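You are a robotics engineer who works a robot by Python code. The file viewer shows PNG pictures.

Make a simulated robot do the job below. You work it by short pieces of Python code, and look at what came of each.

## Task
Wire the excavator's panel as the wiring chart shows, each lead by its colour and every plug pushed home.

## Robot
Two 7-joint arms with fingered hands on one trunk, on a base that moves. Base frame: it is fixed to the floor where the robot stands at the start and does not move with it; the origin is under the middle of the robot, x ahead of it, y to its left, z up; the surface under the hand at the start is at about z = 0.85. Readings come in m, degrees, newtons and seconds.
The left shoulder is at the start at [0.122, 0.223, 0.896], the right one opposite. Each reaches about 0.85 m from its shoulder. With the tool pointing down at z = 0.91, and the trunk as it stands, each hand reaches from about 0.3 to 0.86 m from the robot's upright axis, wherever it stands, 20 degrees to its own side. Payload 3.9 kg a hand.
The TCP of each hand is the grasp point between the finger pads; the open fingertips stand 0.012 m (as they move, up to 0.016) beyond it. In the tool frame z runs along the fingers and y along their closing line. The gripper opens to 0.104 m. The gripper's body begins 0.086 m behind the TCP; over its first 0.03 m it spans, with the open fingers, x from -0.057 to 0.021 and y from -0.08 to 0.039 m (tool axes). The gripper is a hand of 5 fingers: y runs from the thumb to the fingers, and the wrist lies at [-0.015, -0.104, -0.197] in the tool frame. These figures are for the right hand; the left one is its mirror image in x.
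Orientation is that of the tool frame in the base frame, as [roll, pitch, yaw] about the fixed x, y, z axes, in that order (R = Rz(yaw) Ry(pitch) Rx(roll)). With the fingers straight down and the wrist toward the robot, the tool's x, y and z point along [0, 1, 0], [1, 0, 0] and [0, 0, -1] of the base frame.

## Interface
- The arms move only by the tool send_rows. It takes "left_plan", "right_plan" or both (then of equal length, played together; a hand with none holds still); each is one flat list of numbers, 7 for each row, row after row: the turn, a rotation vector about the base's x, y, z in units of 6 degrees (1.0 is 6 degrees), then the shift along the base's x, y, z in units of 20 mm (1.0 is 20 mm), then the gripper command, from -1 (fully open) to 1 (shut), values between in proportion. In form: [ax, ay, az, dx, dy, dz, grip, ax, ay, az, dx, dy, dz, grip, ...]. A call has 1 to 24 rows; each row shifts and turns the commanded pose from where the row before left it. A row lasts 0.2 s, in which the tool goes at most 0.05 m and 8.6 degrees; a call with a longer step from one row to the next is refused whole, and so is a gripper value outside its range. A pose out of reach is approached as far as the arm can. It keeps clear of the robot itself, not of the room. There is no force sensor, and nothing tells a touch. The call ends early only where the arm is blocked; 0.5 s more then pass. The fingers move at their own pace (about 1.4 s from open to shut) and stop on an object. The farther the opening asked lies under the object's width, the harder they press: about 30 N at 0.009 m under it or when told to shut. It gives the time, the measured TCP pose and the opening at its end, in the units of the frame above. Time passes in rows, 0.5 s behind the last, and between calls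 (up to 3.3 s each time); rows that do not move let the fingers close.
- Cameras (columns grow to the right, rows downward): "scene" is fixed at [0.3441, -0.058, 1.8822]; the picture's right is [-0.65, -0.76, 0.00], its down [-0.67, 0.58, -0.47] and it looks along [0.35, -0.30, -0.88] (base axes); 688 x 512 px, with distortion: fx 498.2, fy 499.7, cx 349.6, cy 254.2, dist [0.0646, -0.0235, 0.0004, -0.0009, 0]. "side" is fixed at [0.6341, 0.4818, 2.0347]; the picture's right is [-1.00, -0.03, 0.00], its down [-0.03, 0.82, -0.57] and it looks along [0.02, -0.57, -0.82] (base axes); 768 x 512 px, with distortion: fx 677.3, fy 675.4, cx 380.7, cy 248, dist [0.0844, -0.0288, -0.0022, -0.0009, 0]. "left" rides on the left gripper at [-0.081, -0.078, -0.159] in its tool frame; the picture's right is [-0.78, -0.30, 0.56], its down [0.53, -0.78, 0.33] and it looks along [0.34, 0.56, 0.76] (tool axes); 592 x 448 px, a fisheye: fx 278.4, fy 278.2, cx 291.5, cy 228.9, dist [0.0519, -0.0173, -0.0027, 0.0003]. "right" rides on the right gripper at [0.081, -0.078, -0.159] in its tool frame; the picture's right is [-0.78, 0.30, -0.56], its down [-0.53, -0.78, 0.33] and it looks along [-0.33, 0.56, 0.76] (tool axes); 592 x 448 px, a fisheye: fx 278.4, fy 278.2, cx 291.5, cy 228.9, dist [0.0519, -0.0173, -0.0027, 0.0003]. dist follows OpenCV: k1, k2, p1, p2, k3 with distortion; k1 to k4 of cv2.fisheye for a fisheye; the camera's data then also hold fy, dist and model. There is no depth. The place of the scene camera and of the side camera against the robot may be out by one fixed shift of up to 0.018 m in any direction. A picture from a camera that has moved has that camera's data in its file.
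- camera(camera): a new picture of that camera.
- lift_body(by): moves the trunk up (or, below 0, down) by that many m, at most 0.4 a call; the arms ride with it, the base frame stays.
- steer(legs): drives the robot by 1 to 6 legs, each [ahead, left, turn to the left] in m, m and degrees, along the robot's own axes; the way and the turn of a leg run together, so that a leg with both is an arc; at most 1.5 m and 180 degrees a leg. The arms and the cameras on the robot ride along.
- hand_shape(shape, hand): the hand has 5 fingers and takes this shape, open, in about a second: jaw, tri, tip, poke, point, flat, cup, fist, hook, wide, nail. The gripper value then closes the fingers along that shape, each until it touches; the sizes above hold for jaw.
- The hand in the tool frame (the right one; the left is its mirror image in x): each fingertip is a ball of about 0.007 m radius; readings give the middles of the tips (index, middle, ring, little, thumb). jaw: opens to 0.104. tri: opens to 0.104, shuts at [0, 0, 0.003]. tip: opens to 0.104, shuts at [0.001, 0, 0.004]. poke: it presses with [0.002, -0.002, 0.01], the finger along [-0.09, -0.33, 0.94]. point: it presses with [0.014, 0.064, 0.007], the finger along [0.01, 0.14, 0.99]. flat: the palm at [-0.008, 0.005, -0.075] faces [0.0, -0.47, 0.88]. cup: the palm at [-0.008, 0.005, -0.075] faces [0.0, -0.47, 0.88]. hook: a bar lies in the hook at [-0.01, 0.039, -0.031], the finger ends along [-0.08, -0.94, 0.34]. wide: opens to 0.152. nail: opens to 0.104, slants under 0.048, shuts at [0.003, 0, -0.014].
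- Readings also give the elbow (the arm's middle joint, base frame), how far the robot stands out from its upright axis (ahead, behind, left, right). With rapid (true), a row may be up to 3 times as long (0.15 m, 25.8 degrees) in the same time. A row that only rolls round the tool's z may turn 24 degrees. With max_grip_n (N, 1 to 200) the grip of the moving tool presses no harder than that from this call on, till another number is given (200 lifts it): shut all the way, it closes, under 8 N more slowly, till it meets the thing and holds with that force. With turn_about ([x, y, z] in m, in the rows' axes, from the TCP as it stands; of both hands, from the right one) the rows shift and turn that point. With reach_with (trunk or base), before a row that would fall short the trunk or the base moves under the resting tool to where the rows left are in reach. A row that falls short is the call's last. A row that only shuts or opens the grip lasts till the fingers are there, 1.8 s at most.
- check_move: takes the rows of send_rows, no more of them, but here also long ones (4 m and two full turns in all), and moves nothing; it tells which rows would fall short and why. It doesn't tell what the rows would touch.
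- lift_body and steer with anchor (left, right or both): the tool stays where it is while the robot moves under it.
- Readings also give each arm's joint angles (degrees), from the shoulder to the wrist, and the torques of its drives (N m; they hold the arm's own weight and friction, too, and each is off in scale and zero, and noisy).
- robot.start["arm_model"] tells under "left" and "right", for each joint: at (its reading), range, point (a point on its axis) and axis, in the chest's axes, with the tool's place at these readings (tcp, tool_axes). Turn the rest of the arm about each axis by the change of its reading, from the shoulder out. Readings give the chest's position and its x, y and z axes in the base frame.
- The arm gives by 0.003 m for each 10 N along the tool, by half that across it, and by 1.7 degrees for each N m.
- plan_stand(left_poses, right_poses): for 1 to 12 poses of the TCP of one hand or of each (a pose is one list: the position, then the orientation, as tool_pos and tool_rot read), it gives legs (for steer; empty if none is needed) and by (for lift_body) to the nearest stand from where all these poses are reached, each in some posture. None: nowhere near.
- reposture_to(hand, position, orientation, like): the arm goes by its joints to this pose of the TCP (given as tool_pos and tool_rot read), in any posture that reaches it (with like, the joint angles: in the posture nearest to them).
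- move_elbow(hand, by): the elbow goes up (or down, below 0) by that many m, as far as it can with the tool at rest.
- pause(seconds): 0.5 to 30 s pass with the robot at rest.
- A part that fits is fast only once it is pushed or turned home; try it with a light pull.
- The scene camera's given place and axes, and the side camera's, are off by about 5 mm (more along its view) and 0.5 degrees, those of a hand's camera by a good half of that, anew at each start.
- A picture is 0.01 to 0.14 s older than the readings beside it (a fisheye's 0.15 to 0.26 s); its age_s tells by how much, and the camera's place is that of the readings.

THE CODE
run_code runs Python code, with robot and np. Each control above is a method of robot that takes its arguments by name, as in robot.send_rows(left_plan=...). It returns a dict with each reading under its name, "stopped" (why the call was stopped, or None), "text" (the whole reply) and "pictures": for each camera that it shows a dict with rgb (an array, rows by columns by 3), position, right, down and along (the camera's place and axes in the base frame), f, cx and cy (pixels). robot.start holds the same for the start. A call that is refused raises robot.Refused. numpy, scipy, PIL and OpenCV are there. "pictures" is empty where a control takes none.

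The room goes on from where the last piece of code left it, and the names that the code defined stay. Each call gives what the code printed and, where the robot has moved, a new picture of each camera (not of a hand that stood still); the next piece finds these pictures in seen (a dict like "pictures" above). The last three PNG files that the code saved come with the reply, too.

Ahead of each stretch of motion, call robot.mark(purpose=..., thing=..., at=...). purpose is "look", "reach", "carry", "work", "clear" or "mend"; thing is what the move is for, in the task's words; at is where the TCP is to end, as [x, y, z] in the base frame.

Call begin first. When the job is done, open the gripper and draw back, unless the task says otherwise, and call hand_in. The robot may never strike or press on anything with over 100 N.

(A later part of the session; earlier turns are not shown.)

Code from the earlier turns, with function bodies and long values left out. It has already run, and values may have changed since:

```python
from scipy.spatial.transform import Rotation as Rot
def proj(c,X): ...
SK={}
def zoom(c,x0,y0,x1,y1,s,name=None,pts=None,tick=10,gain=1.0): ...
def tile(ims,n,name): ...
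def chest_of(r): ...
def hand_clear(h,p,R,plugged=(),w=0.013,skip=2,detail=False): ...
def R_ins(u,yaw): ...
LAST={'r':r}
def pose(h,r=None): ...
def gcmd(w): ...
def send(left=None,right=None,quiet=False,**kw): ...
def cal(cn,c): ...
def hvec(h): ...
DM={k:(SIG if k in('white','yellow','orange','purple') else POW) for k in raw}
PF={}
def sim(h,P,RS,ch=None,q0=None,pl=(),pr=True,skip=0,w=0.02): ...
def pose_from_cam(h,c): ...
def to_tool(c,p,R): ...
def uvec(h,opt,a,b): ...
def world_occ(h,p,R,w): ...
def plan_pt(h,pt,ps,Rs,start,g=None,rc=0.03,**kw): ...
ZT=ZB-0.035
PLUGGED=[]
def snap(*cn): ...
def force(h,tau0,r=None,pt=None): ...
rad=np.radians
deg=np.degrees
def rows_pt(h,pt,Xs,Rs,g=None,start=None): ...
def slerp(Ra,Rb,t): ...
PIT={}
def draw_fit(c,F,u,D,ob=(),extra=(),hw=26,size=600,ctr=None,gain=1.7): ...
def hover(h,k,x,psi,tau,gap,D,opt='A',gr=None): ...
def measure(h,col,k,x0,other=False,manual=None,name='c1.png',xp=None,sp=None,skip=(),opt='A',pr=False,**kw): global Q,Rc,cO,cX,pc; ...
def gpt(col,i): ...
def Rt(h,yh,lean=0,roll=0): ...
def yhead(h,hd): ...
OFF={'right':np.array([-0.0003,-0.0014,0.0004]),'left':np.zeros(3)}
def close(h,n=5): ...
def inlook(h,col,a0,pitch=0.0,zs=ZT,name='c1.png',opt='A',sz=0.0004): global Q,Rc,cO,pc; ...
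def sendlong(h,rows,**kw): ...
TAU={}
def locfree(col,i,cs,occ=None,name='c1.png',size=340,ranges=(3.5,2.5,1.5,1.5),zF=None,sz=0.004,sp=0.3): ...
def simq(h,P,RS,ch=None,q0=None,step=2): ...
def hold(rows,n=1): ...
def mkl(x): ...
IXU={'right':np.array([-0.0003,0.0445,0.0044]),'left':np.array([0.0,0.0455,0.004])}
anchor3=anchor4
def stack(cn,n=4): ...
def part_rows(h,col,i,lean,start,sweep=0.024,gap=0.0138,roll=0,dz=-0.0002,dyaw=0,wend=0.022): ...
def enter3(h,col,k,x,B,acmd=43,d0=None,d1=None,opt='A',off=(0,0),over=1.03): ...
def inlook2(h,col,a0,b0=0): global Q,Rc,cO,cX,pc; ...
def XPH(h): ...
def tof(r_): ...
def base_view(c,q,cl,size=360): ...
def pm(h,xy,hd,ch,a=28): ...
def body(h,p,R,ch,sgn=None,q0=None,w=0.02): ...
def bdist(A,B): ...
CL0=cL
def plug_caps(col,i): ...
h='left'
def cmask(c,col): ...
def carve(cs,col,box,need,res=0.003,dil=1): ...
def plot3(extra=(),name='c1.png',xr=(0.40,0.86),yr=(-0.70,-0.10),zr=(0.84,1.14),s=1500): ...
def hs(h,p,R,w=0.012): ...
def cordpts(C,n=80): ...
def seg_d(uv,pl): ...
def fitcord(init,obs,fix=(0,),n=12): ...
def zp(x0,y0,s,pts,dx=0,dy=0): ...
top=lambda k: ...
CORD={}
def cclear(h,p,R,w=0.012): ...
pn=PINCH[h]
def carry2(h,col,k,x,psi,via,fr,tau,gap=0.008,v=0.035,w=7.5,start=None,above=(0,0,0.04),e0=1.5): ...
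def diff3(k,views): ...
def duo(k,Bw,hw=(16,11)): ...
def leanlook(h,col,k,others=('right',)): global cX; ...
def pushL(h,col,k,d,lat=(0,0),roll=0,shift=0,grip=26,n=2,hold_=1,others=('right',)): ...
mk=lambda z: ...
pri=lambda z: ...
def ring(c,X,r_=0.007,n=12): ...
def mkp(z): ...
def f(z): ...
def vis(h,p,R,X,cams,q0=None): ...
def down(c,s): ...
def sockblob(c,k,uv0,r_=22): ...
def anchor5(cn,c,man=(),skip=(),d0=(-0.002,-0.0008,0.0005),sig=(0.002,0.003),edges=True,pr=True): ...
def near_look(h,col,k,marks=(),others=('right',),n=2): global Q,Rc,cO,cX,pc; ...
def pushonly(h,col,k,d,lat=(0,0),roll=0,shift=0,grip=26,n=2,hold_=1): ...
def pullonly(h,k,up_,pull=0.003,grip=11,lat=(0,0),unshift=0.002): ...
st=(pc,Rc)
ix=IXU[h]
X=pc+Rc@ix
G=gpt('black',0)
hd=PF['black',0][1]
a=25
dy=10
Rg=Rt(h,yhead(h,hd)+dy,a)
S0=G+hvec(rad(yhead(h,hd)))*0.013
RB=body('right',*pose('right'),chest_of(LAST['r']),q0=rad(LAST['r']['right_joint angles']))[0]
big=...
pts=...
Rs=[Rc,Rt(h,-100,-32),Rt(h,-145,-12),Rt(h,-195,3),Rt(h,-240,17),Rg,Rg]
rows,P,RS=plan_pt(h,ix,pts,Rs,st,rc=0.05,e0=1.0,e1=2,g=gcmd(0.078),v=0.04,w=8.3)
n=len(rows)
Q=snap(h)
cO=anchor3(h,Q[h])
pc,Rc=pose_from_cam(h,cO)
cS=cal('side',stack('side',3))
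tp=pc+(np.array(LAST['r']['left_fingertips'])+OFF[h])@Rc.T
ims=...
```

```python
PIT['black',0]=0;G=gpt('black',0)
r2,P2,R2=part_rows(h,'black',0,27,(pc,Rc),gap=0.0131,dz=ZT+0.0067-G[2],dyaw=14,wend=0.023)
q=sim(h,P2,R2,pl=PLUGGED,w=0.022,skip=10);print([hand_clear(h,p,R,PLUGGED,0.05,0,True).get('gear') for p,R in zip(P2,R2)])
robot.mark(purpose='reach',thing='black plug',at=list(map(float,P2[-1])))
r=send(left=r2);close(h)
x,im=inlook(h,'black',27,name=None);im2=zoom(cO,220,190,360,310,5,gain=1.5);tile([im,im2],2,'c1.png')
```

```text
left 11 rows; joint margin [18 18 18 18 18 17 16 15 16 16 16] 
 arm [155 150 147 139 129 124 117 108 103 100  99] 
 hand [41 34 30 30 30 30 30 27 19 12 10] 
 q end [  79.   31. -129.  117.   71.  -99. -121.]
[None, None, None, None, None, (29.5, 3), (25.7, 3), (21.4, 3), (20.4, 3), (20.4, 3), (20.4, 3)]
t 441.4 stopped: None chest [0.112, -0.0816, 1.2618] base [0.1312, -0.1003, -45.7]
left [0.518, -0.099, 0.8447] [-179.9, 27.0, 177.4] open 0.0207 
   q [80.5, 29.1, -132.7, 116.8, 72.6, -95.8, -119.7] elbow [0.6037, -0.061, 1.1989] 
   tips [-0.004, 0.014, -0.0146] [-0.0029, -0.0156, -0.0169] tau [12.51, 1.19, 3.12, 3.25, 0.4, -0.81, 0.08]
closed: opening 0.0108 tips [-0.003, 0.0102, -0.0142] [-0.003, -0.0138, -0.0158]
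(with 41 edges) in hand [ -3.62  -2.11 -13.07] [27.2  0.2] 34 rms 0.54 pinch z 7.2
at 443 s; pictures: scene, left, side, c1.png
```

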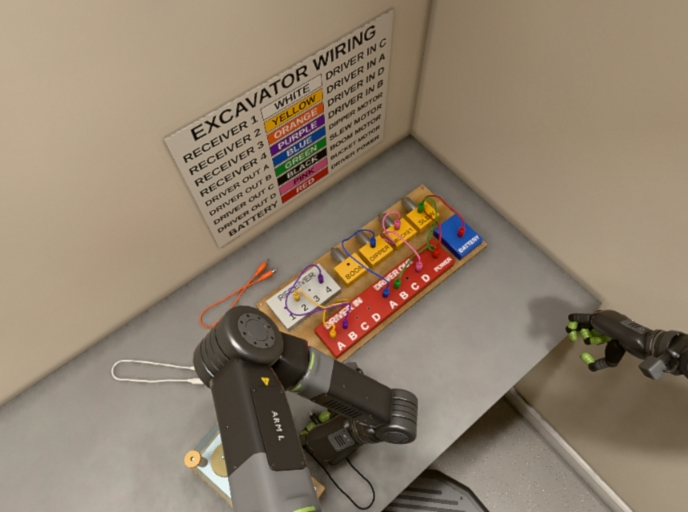

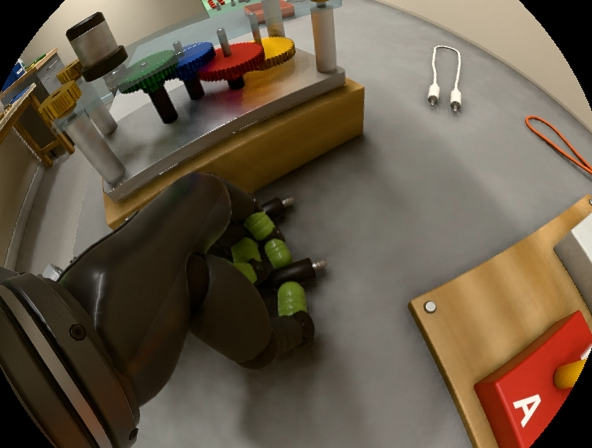

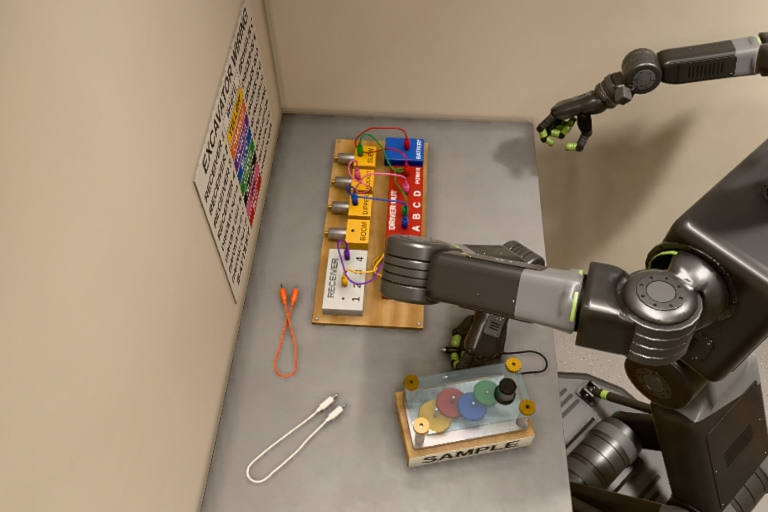

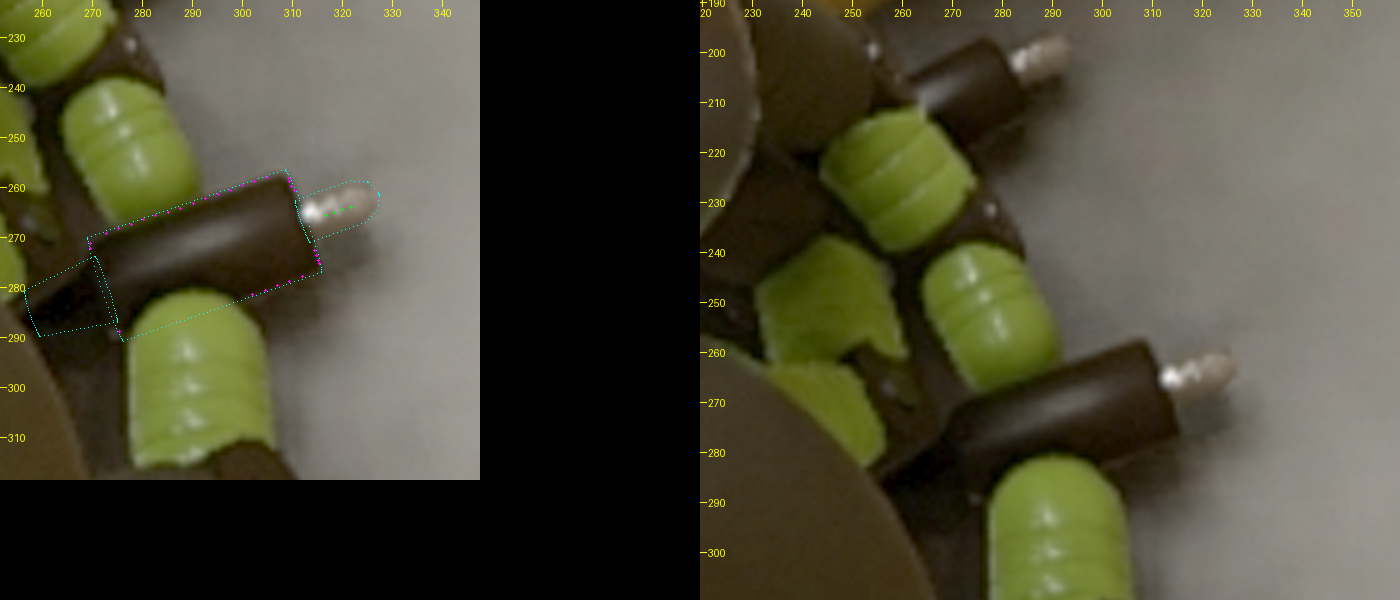

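```python
XH=x.copy();D=DM['black'];T=pc+Rc@pn;ph,Rh=hover(h,'OC',x,-43,44-deg(x[3]),0.008,D)
r1,P1,R1=rows_pt(h,pn,[T+[0,0,z_] for z_ in(0.005,0.013,0.025)],[Rc]*3,start=(pc,Rc),g=1)
pts=[(0.505,-0.135,0.97),(0.49,-0.19,1.10),(0.475,-0.26,1.22),(0.465,-0.33,1.24),(0.465,-0.375,1.23),(0.472,-0.39,1.21)]
Rs=[Rt(h,-262,8),Rt(h,-240,-18),Rt(h,-195,-38),Rt(h,-135,-47),Rt(h,-80,-47),Rh]
r2,P2,R2=plan_pt(h,pn,pts,Rs,(P1[-1],Rc),g=1,v=0.036,w=8.3,e0=1,e1=3,rc=0.05)
sim(h,P2,R2,pl=PLUGGED,w=0.012);simq(h,P2,R2,step=3);print(min(round(1000*bdist(hs(h,p,R),RB)) for p,R in zip(P2,R2)))
def bigrows(rows,k=2):
    out=[]
    for j in range(0,len(rows),k):
        Rr=Rot.identity()
        for q_ in rows[j:j+k]: Rr=Rot.from_rotvec(rad(6*q_[:3]))*Rr
        out.append(np.r_[Rr.as_rotvec(degrees=True)/6,rows[j:j+k,3:6].sum(0),rows[j:j+k][-1,6]])
    return [float(v) for v in np.ravel(out)]
print(robot.check_move(left_plan=bigrows(np.r_[r1,r2]))['text'][:400])
```

```text
left 34 rows; joint margin [18 17 17 17 16 15 15 16 19 22 20 20 18 19 23 26 22 19 15 13 11 10 10 12 14 17 21 20 15 13 12 12 12 11] 
 arm [131 164 195 201 204 206 207 208 208 208 207 207 208 210 210 211 214 217 220 223 226 229 232 234 236 238 240 241 242 245 249 252 253 252] 
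 hand [ 34  46  59  78 103 132 161 185 206 227 248 267 269 278 293 290 284 280 279 282 288 297 309 324 332 321 311 303 297 292 289 270 256 251] 
 q end [ 127.   -1. -114.   93.   84. -104.   69.]
0 [  86   32 -129  121   79  -97 -123] m 18 dq 7
3 [  98   42 -115  117  108  -98 -139] m 17 dq 9
6 [ 103   47 -106  107  131 -100 -142] m 15 dq 7
9 [ 104   53  -97  105  142  -92 -131] m 22 dq 5
12 [ 105   58  -91  108  146  -76 -117] m 18 dq 7
15 [109  62 -91 118 135 -56 -93] m 26 dq 10
18 [ 123   60 -103  129  106  -38  -51] m 15 dq 18
21 [ 126   49 -104  134   67  -49    5] m 10 dq 15
24 [ 125   33 -101  130   60  -74   33] m 14 dq 8
27 [ 122   18 -101  118   63  -95   49] m 20 dq 6
30 [ 125    5 -108  102   76 -103   64] m 12 dq 6
33 [ 127   -1 -114   93   84 -104   69] m 11 dq 1
110
every row is in reach
left fingertips at the last pose, as now bent (base frame): [[0.482, -0.399, 1.208], [0.459, -0.402, 1.241], [0.46, -0.396, 1.258], [0.462, -0.393, 1.271], [0.462, -0.383, 1.209]]
at 443 s; pictures: scene, side
```

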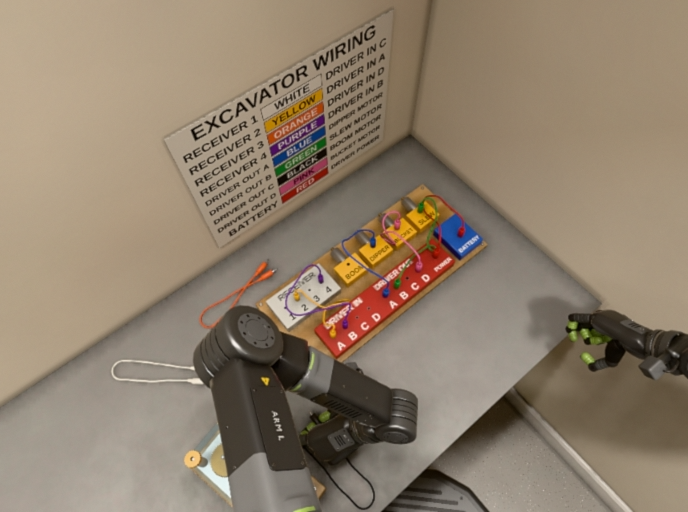

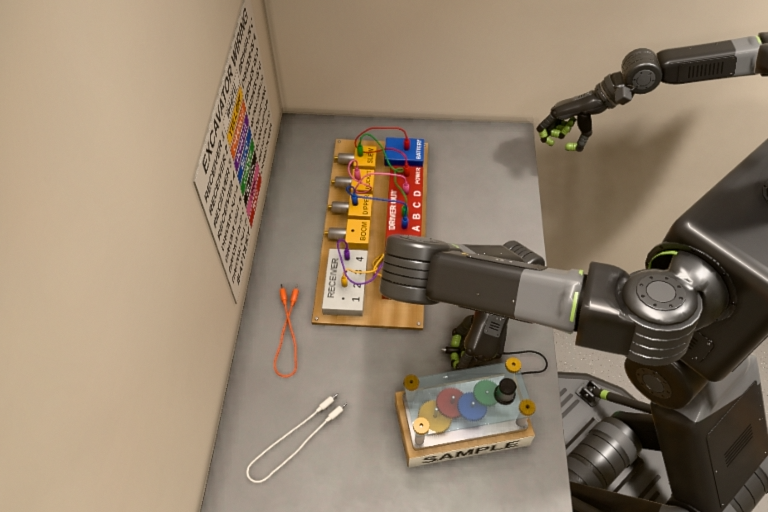

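```python
pts=[(0.505,-0.135,0.97),(0.49,-0.19,1.10),(0.478,-0.27,1.22),(0.468,-0.34,1.235),(0.462,-0.365,1.215)]
Rs=[Rt(h,-262,8),Rt(h,-240,-18),Rt(h,-195,-38),Rt(h,-135,-46),Rt(h,-72,-46)]
r2,P2,R2=plan_pt(h,pn,pts,Rs,(P1[-1],Rc),g=1,v=0.036,w=8.3,e0=1,e1=3,rc=0.05);sim(h,P2,R2,pl=PLUGGED,w=0.012)
robot.mark(purpose='carry',thing='black plug to driver out C',at=list(map(float,P2[-1])))
send(left=r1,quiet=True);r=sendlong(h,r2,max_grip_n=9)
Q=snap('left','right');zoom(Q['right'],20,0,300,200,4,gain=1.3).save('c2.png')
```

```text
left 30 rows; joint margin [18 17 17 17 16 16 15 16 20 22 20 18 16 18 22 27 23 20 17 14 12 11 11 12 14 17 20 21 19 18] 
 arm [131 164 195 201 204 206 208 208 208 208 207 210 211 212 213 213 217 220 223 225 228 231 234 236 238 240 242 243 245 245] 
 hand [ 34  47  60  79 105 134 164 188 210 233 255 264 267 278 293 293 287 283 283 286 290 298 309 323 328 323 317 312 310 309] 
 q end [ 125.   14. -104.  117.   68.  -97.   58.]
t 451.4 stopped: None chest [0.1104, -0.082, 1.2594] base [0.1312, -0.1003, -45.7]
left [0.4741, -0.3636, 1.2051] [179.9, -46.2, 18.1] open 0.0075 
   q [134.1, 10.9, -112.9, 117.4, 73.4, -87.2, 61.1] elbow [0.4989, -0.0959, 1.4785] 
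   tips [-0.003, 0.0093, -0.0129] [-0.003, -0.0147, -0.0152] tau [12.69, 3.47, 4.07, -2.73, -0.84, -0.49, 0.13]
at 452 s; pictures: scene, left, side, c2.png
```

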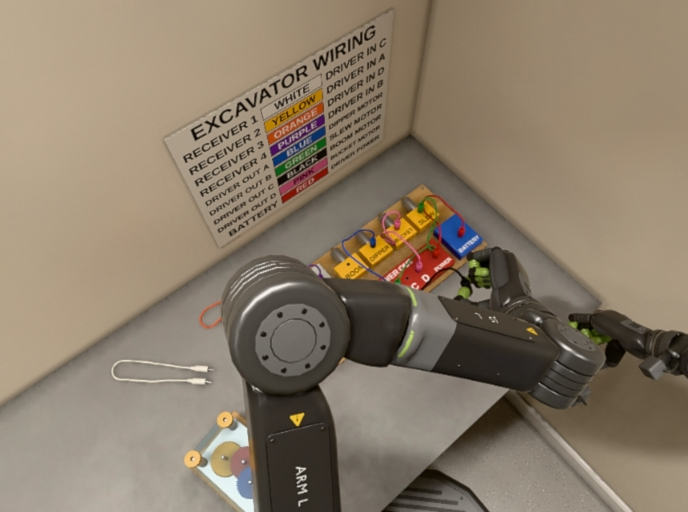

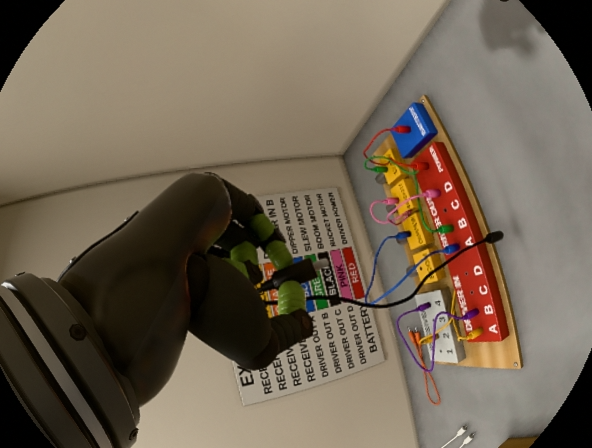

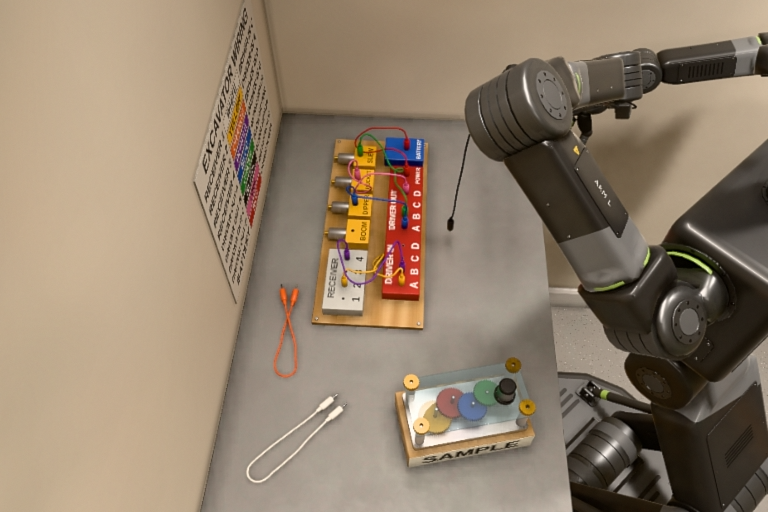

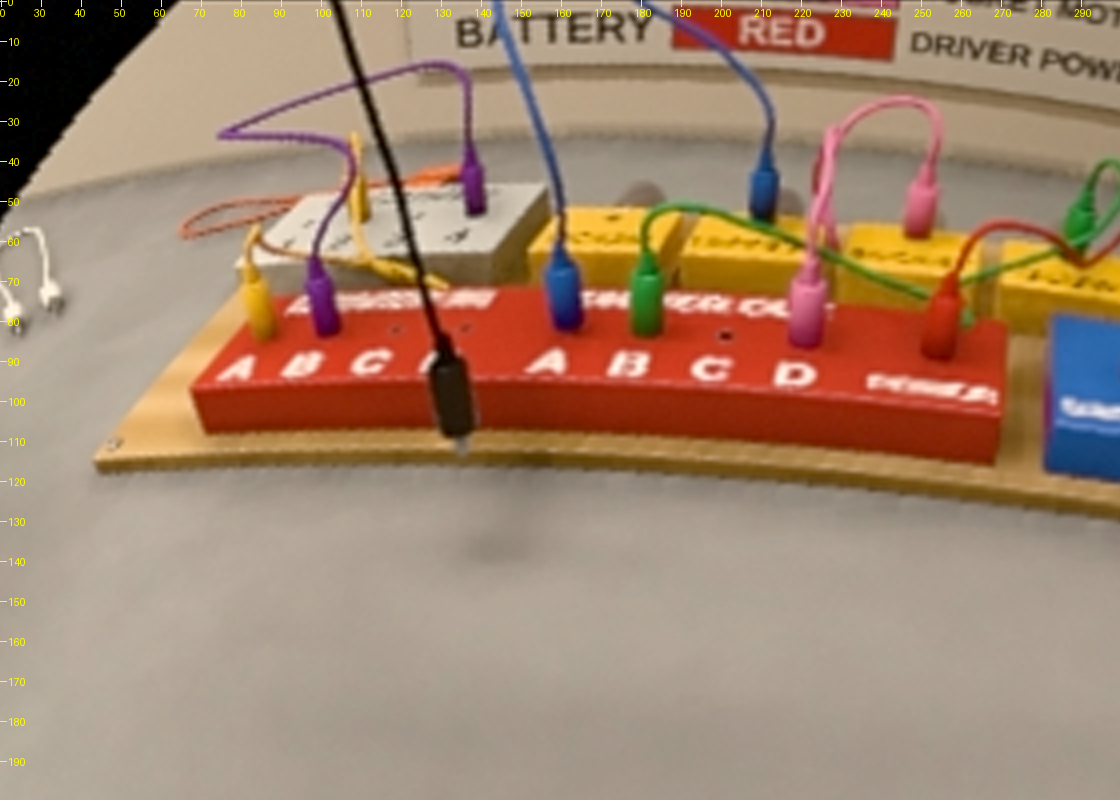

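```python
XPL=np.array([-0.0037,-0.0026,-0.0128])
x,F,u=measure(h,'black','OC',XH,xp=np.r_[XPL,XH[3:]],sp=(0.001,0.0005,0.001,0.1,0.05),name='c2.png')
cX=anchor3('right',stack('right',2));cS=cal('side',stack('side',2))
CORD['green']=fitcord([top('OB'),(0.612,-0.42,0.94),(0.625,-0.46,0.925),(0.635,-0.51,0.90)],[
 (cX,zp(20,0,4,[(647,225),(665,210),(700,207),(750,222),(800,245),(870,272),(925,295)])),
 (cS,[(405.5,199),(402,192),(397,186),(394.5,180),(394.5,173)]),(cO,[(438,229),(428,229),(421,222),(420,205),(422,190)])],n=8);print(np.round(CORD['green'][::9],3))
for psi in(-35,-43,-50):
    R=R_ins(uvec(h,'A',rad(44),0),psi);p=SK['OC']+[0,0,0.014]-R@pn;B_=hs(h,p,R);print(psi);print(np.round((B_[[0,2,3,4,5,1,6,7,10,11,12,28]]-np.r_[SK['OD'],0])*1000))
R=R_ins(uvec(h,'A',rad(44),0),-43);p=SK['OC']+[0,0,0.014]-R@pn
plot3([(hs(h,p,R),(200,200,200)),(np.array([np.r_[SK[k]+[0,0,z_],0.0067 if z_<0.026 else 0.004] for k in('OA','OB','OD','PW') for z_ in(0.005,0.012,0.02,0.031)]),(255,100,100))],xr=(0.54,0.70),yr=(-0.56,-0.34),zr=(0.88,1.02),s=3300)
```

```text
26 marks; nudge [-2.8  0.1  0.2 -2.9 -0.9 -1. ] sd [0.4 0.6 0.5]
pinch [ -4.22  -2.8  -11.88] a,b [21.6  0.8] tip [-28.38  -2.45  -2.29] [36] rms 0.70
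tip-socket mm [-162.87   65.99  300.14] axis [-0.355 -0.13  -0.926]
len 0.148 [0.3, 0.3, 0.8]
[[ 0.614 -0.403  0.921]
 [ 0.614 -0.408  0.937]
 [ 0.621 -0.421  0.94 ]
 [ 0.627 -0.435  0.933]
 [ 0.631 -0.448  0.925]
 [ 0.631 -0.463  0.917]
 [ 0.628 -0.476  0.907]
 [ 0.637 -0.486  0.904]
 [ 0.647 -0.497  0.905]]
-35
[[ 12.  23.  14.   7.]
 [ 22.   9.  19.   8.]
 [ 26. -15.  35.   9.]
 [ 10. -17.  44.  10.]
 [ -6. -19.  54.  14.]
 [ -9.  38.  15.   7.]
 [-28.  47.  20.  10.]
 [-44.  35.  39.  12.]
 [ 20.  10.  40.   8.]
 [  2.  25.  36.   8.]
 [-11.  20.  46.   7.]
 [-19.   4.  46.  18.]]
-43
[[ 11.  22.  14.   7.]
 [ 19.   7.  19.   8.]
 [ 19. -18.  35.   9.]
 [  3. -18.  44.  10.]
 [-14. -18.  54.  14.]
 [ -8.  40.  15.   7.]
 [-26.  51.  20.  10.]
 [-43.  42.  39.  12.]
 [ 17.   7.  40.   8.]
 [  1.  25.  36.   8.]
 [-12.  22.  46.   7.]
 [-23.   7.  46.  18.]]
-50
[[ 10.  20.  14.   7.]
 [ 16.   5.  19.   8.]
 [ 13. -20.  35.   9.]
 [ -3. -18.  44.  10.]
 [-20. -16.  54.  14.]
 [ -7.  41.  15.   7.]
 [-23.  54.  20.  10.]
 [-41.  47.  39.  12.]
 [ 14.   5.  40.   8.]
 [ -0.  25.  36.   8.]
 [-13.  23.  46.   7.]
 [-26.  10.  46.  18.]]
at 452 s; pictures: c2.png, c1.png
```

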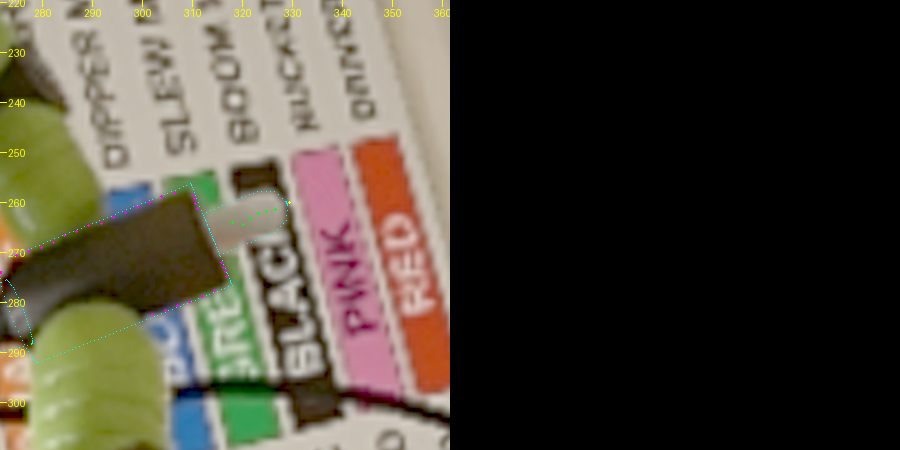

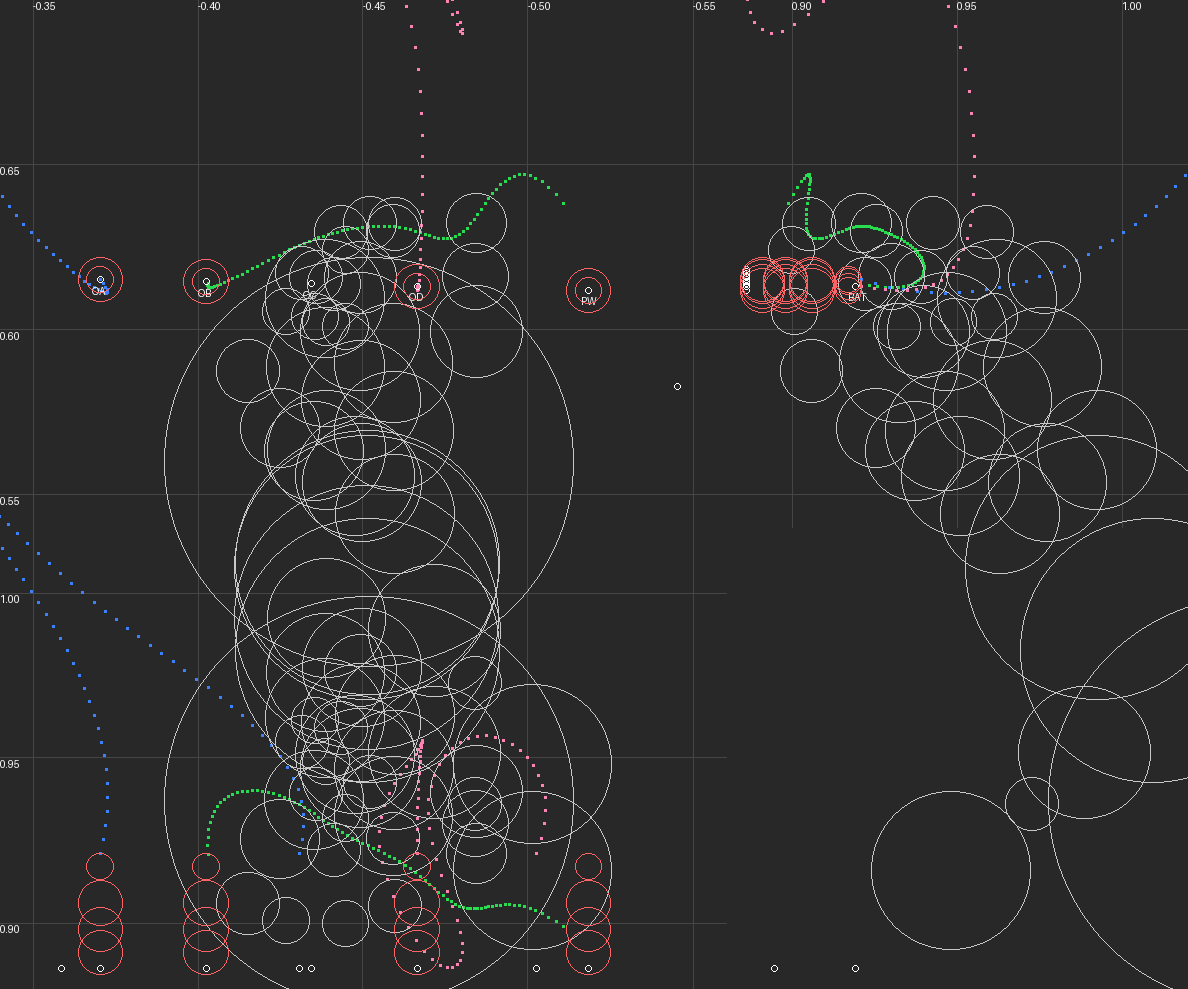

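```python
XH=x.copy();x=XH.copy();x[3]=rad(25)
ph,Rh=hover(h,'OC',x,-41,18,0.008,D);Hh=ph+Rh@pn;print(Hh)
pts=[(0.463,-0.342,1.16),(0.485,-0.405,1.085),(0.555,-0.452,1.0),(0.598,-0.442,0.965),Hh+[-0.003,-0.002,0.034]]
rows,P,RS=plan_pt(h,pn,pts,[slerp(Rc,Rh,f) for f in(0.25,0.7,1,1,1)],(pc,Rc),g=1,v=0.03,e0=1.5,e1=3,rc=0.04)
sim(h,P,RS,pl=PLUGGED,w=0.012);print(min(round(1000*bdist(hs(h,p,R),RB)) for p,R in zip(P,RS)),[cclear(h,p,R) for p,R in zip(P[-4:],RS[-4:])])
robot.mark(purpose='carry',thing='black plug to driver out C',at=list(map(float,P[-1])))
r=sendlong(h,rows)
Q=snap('left','right');cS=cal('side',stack('side',2));cC=cal('scene',stack('scene',2))
tile([zoom(cS,365,160,465,250,7,gain=1.4),zoom(cC,360,240,450,330,7,gain=1.4)],2,'c3.png');zoom(Q['right'],90,0,270,150,6,gain=1.4).save('c2.png')
```

```text
[ 0.6199 -0.4294  0.9216]
left 14 rows; joint margin [26 25 25 24 20 18 17 16 15 14 13 14 13 12] 
 arm [254 253 250 247 244 238 233 227 222 217 214 209 208 208] 
 hand [310 285 258 234 210 186 158 130 103  76  50  36  33  31] 
 q end [  95.   -4. -135.   64.   64.  -81.   68.]
64 [{'green': 49, 'blue': 72, 'pink': 28}, {'green': 27, 'blue': 53, 'pink': 8}, {'green': 16, 'blue': 41, 'pink': 3}, {'green': 12, 'blue': 37, 'pink': 3}]
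t 455.5 stopped: None chest [0.1119, -0.0824, 1.2622] base [0.1312, -0.1003, -45.7]
left [0.6288, -0.4218, 0.9475] [-178.4, -47.2, 48.3] open 0.0067 
   q [84.0, 3.3, -113.8, 64.5, 44.0, -92.6, 60.2] elbow [0.5287, -0.1848, 1.2185] 
   tips [-0.003, 0.0093, -0.0129] [-0.0035, -0.0131, -0.0156] tau [18.9, 1.07, 4.85, -0.18, -0.69, -0.44, 0.2]
at 456 s; pictures: scene, left, side, c3.png, c2.png
```

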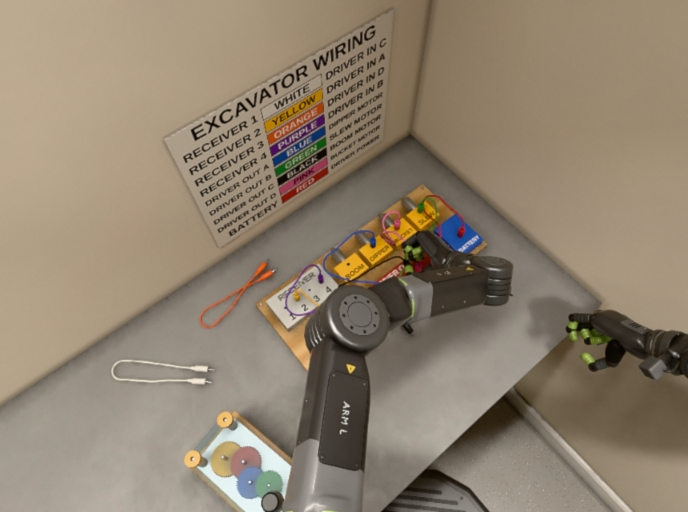

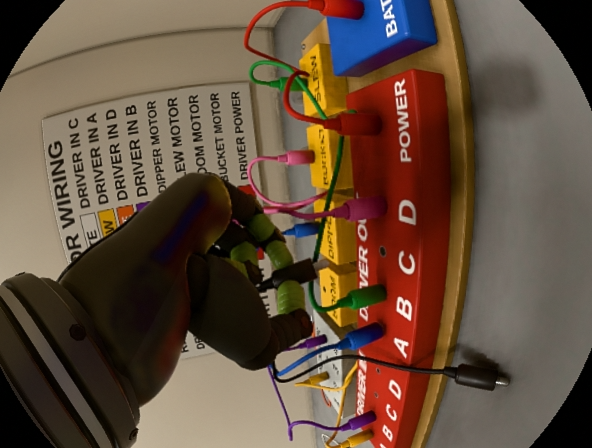

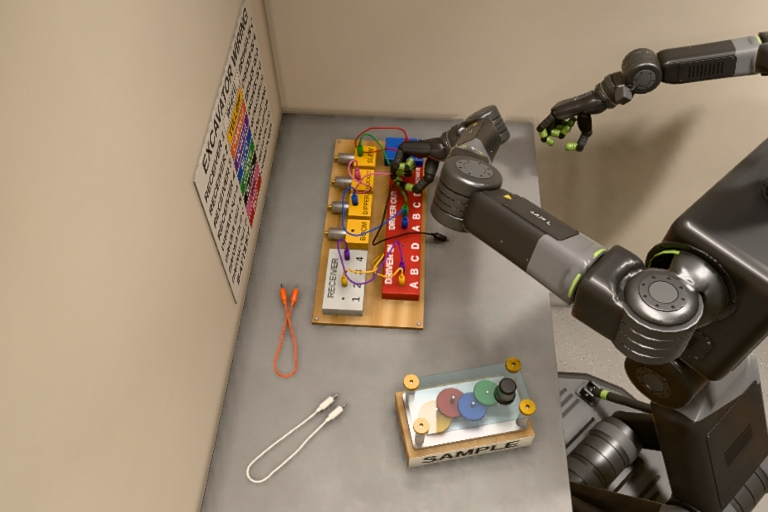

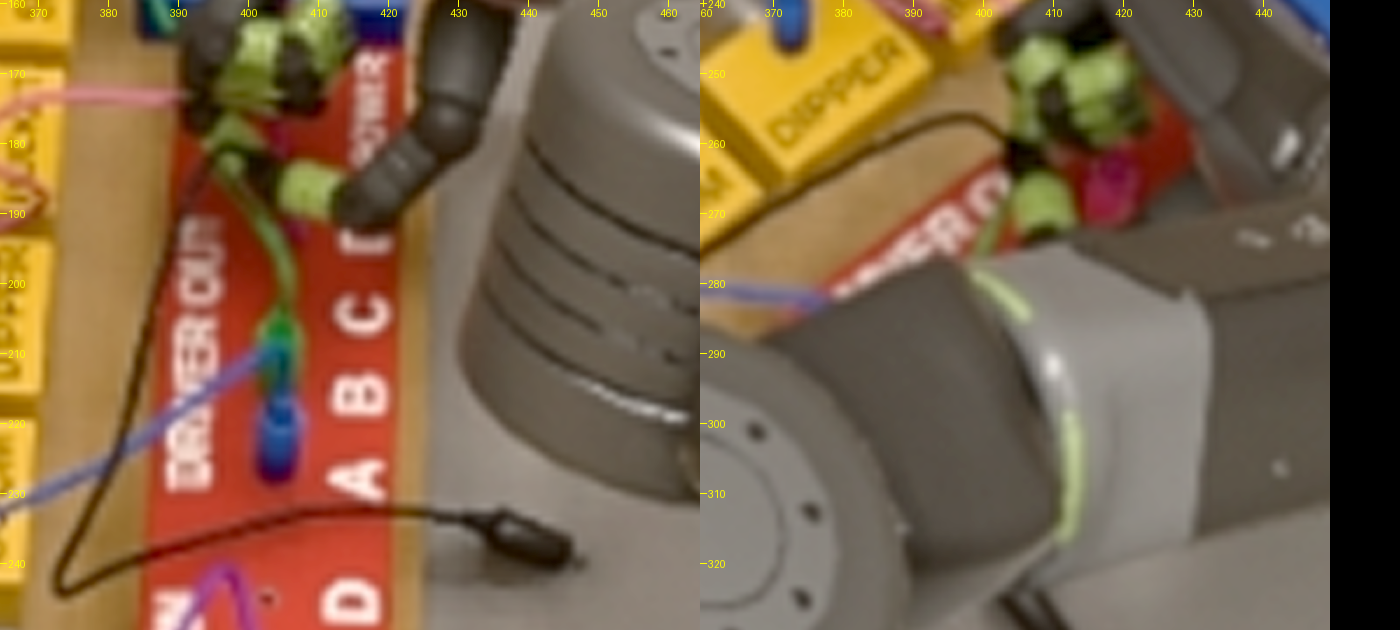

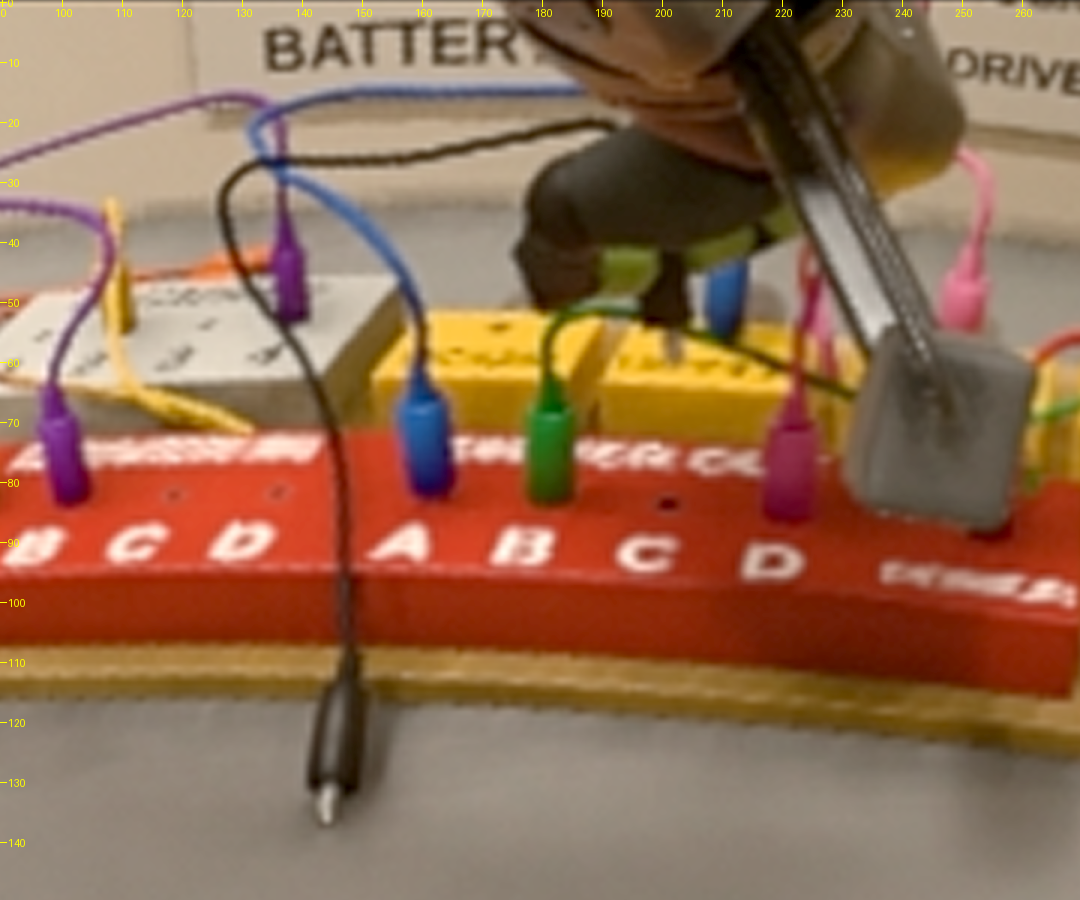

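```python
x,F,u=measure(h,'black','OC',x,xp=np.r_[XPL,x[3:]],sp=(0.001,0.0005,0.001,0.15,0.05),name=None);cX=anchor3('right',stack('right',3),skip=('OC',));B=F+u*(D['Lp']-D['rp']);Bw=pc+Rc@B;cS=cal('side',stack('side',4))
cT=to_tool(cO,pc,Rc);print(np.round((Bw-SK['OC'])*1000,1),proj(cO,Bw),proj(cX,Bw))
tile([draw_fit(cT,F,u,D,hw=24,gain=2.0,size=480),draw_fit(cX,pc+Rc@F,Rc@u,D,hw=18,size=480,gain=1.5),draw_fit(cS,pc+Rc@F,Rc@u,D,hw=24,size=480,gain=1.8)],3,'c1.png')
```

```text
13 marks; nudge [-0.8 -1.9 -0.4  5.  -4.3  2.3] sd [0.3 0.3 0.3]
pinch [ -3.87  -2.53 -11.85] a,b [22.4 -0.6] tip [-27.91  -2.81  -1.94] [37] rms 0.53
tip-socket mm [-2.86 -3.55 42.32] axis [-0.249 -0.245 -0.937]
[-2.2 -2.9 44.9] [[324.5981 262.8966]] [[202.4707  58.7937]]
at 456 s; pictures: c1.png
```

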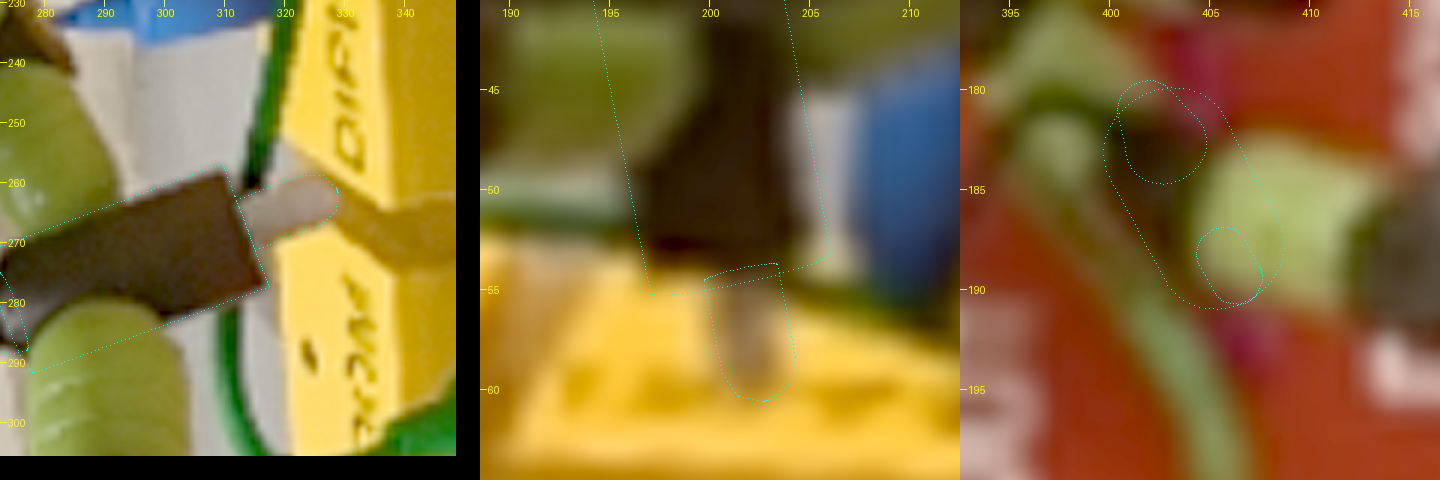

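```python
b0=pc+Rc@B;S=SK['OC']+[0,-0.0005,0.0075];TAU[h]=np.array(LAST['r'][h+'_joint torques'])
rows,P,RS=rows_pt(h,B,[b0+(S-b0)*[.1,.1,.3],b0+(S-b0)*[.5,.5,.62],b0+(S-b0)*[.9,.9,.88],S],[Rc]*4,start=(pc,Rc))
print([hand_clear(h,p,R,PLUGGED,0.012,2,True) for p,R in zip(P,RS)])
robot.mark(purpose='carry',thing='black plug to driver out C',at=list(map(float,P[-1])))
r=send(left=hold(rows));print(force(h,TAU[h]))
x,F,u=measure(h,'black','OC',x,xp=np.r_[XPL,x[3:]],sp=(0.001,0.0005,0.001,0.15,0.05),name=None);cX=anchor3('right',stack('right',3),skip=('OC',));B=F+u*(D['Lp']-D['rp']);Bw=pc+Rc@B;cS=cal('side',stack('side',4))
print(np.round((Bw-SK['OC'])*1000,1));tile(duo('OC',Bw,(18,12))+[draw_fit(cS,pc+Rc@F,Rc@u,D,extra=[SK['OC']],hw=24,size=480,gain=1.8)],3,'c1.png');zoom(cO,230,170,400,340,5,gain=1.7).save('c2.png')
```

```text
[{'plugs': (25.5, 2)}, {'plugs': (16.9, 6)}, {'plugs': (11.5, 6)}, {'blocks': (28.2, 2), 'plugs': (10.5, 6)}]
t 456.7 stopped: None chest [0.1117, -0.0824, 1.2622] base [0.1312, -0.1003, -45.7]
left [0.6296, -0.4203, 0.9101] [-178.5, -46.7, 48.4] open 0.0068 
   q [79.8, 2.4, -114.6, 60.5, 41.6, -89.7, 61.4] elbow [0.5195, -0.1862, 1.1953] 
   tips [-0.003, 0.0093, -0.0129] [-0.0023, -0.0129, -0.015] tau [17.97, -0.41, 4.25, -0.39, -0.62, -0.49, 0.09]
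(array([ 1. , -0.4,  0.5]), array([-0.35, -1.11, -0.63, -0.56, -0.16, -0.08, -0.11]))
9 marks; nudge [-2.6 -2.2  0.1 -0.6  1.3 -1.4] sd [0.5 0.3 0.4]
pinch [ -3.87  -2.83 -12.03] a,b [27.4  0.8] tip [-26.94  -2.46  -0.06] [37] rms 0.61
tip-socket mm [ 0.3 -0.3  5.4] axis [-0.181 -0.205 -0.962]
[0.8 0.3 8. ]
[324.5 263.8] [336.6 261.1]
[200.7  78.9] [200.8  83.6]
at 457 s; pictures: scene, left, side, c1.png, c2.png
```

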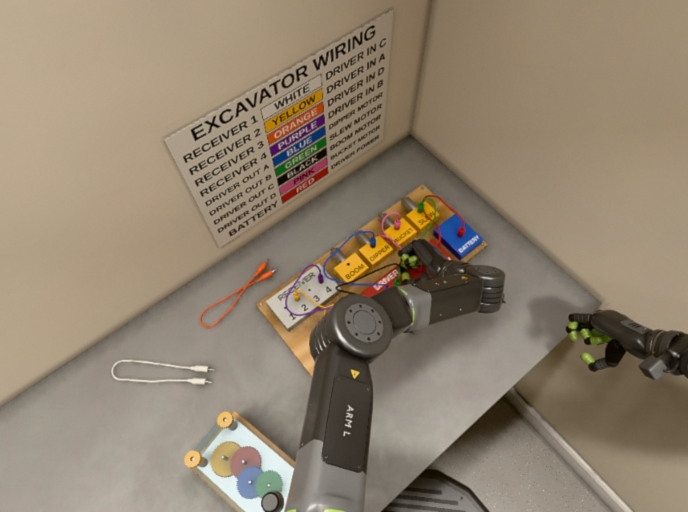

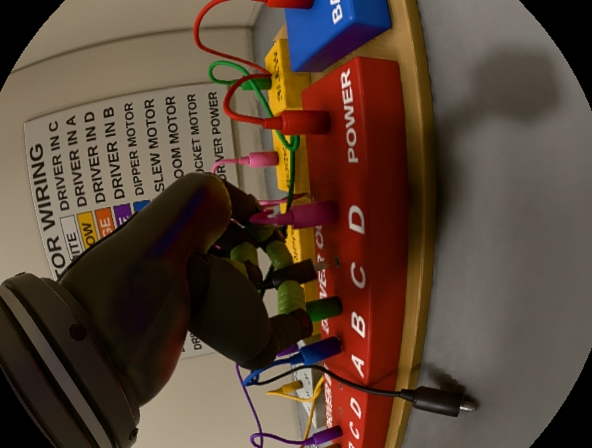

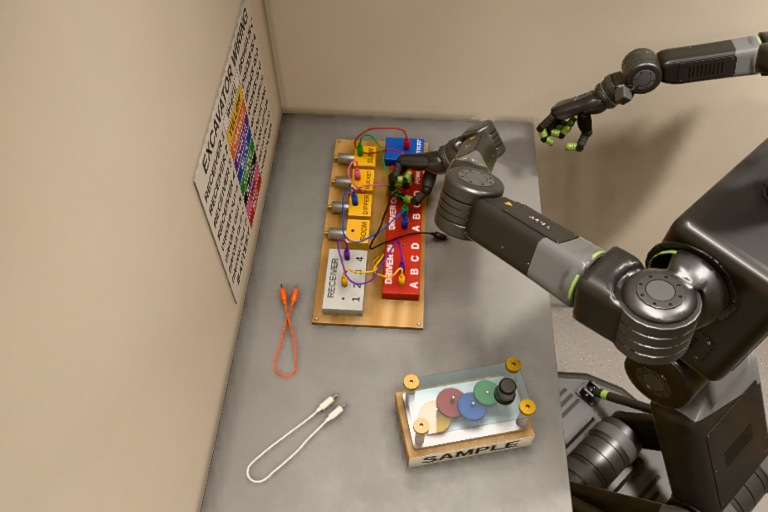

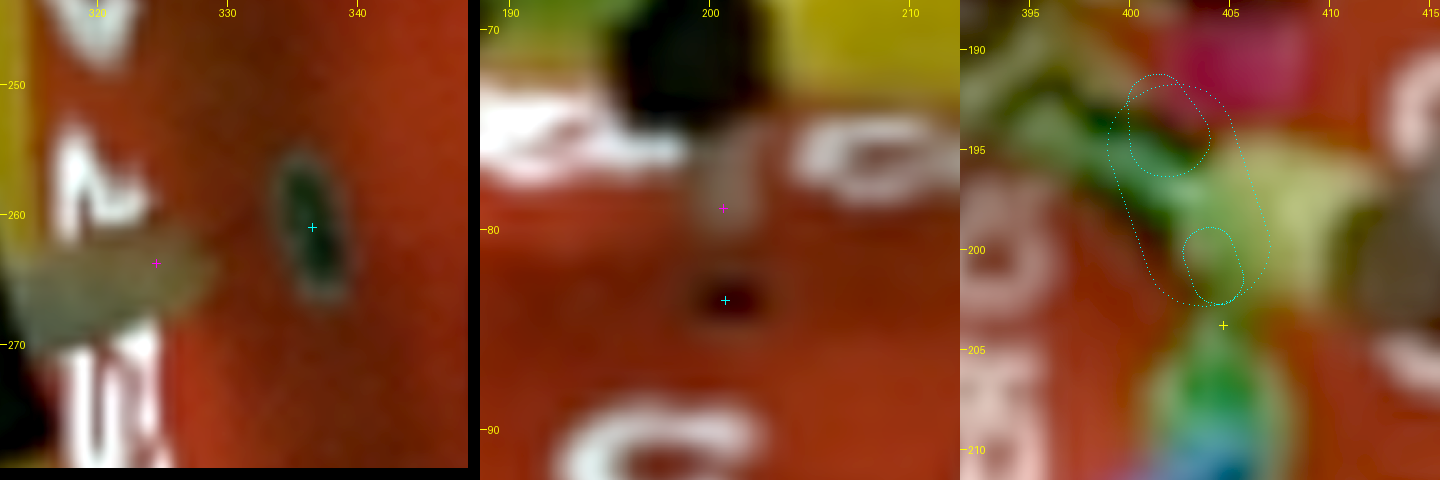

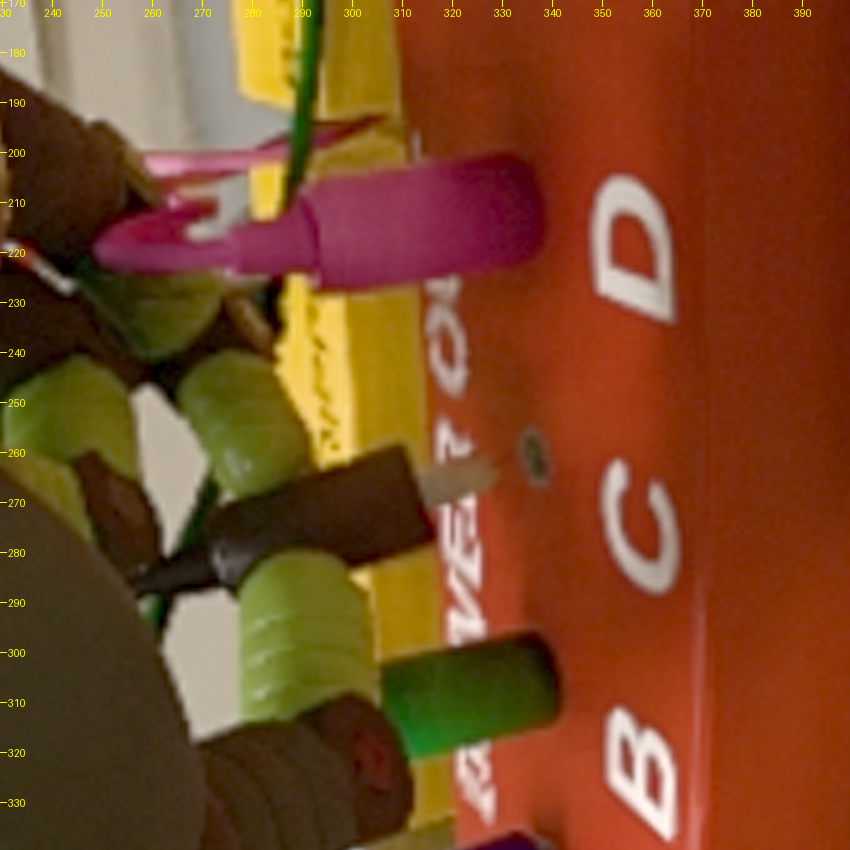

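```python
enter3(h,'black','OC',x,B,acmd=44,over=1.15)
Q={h:stack(h,2)};cO=anchor3(h,Q[h],skip=('OC',));near_look(h,'black','OC',(),others=('right','side'));zoom(cO,230,170,400,340,5,gain=1.7).save('c2.png')
```

```text
force [2.3 1.2 7.3] opening 0.0068
(with 138 edges) 138 edges ['sR1', 'tIB', 'tIC', 'lID', 'lOA', 'lOB', 'lOC', 'lOD'] nudge [-0.5 -0.7  1.1  4.6  2.2 -2.8] sd [0.2 0.3 0.2 0.7 1.2 1.3] manual res []
pinch-socket [ 1.7  0.2 22.5]
edges at [(np.float64(9.0), 92), (np.float64(-5.5), 67), (np.float64(4.6), 24)]
at 458 s; pictures: scene, left, side, c2.png
```

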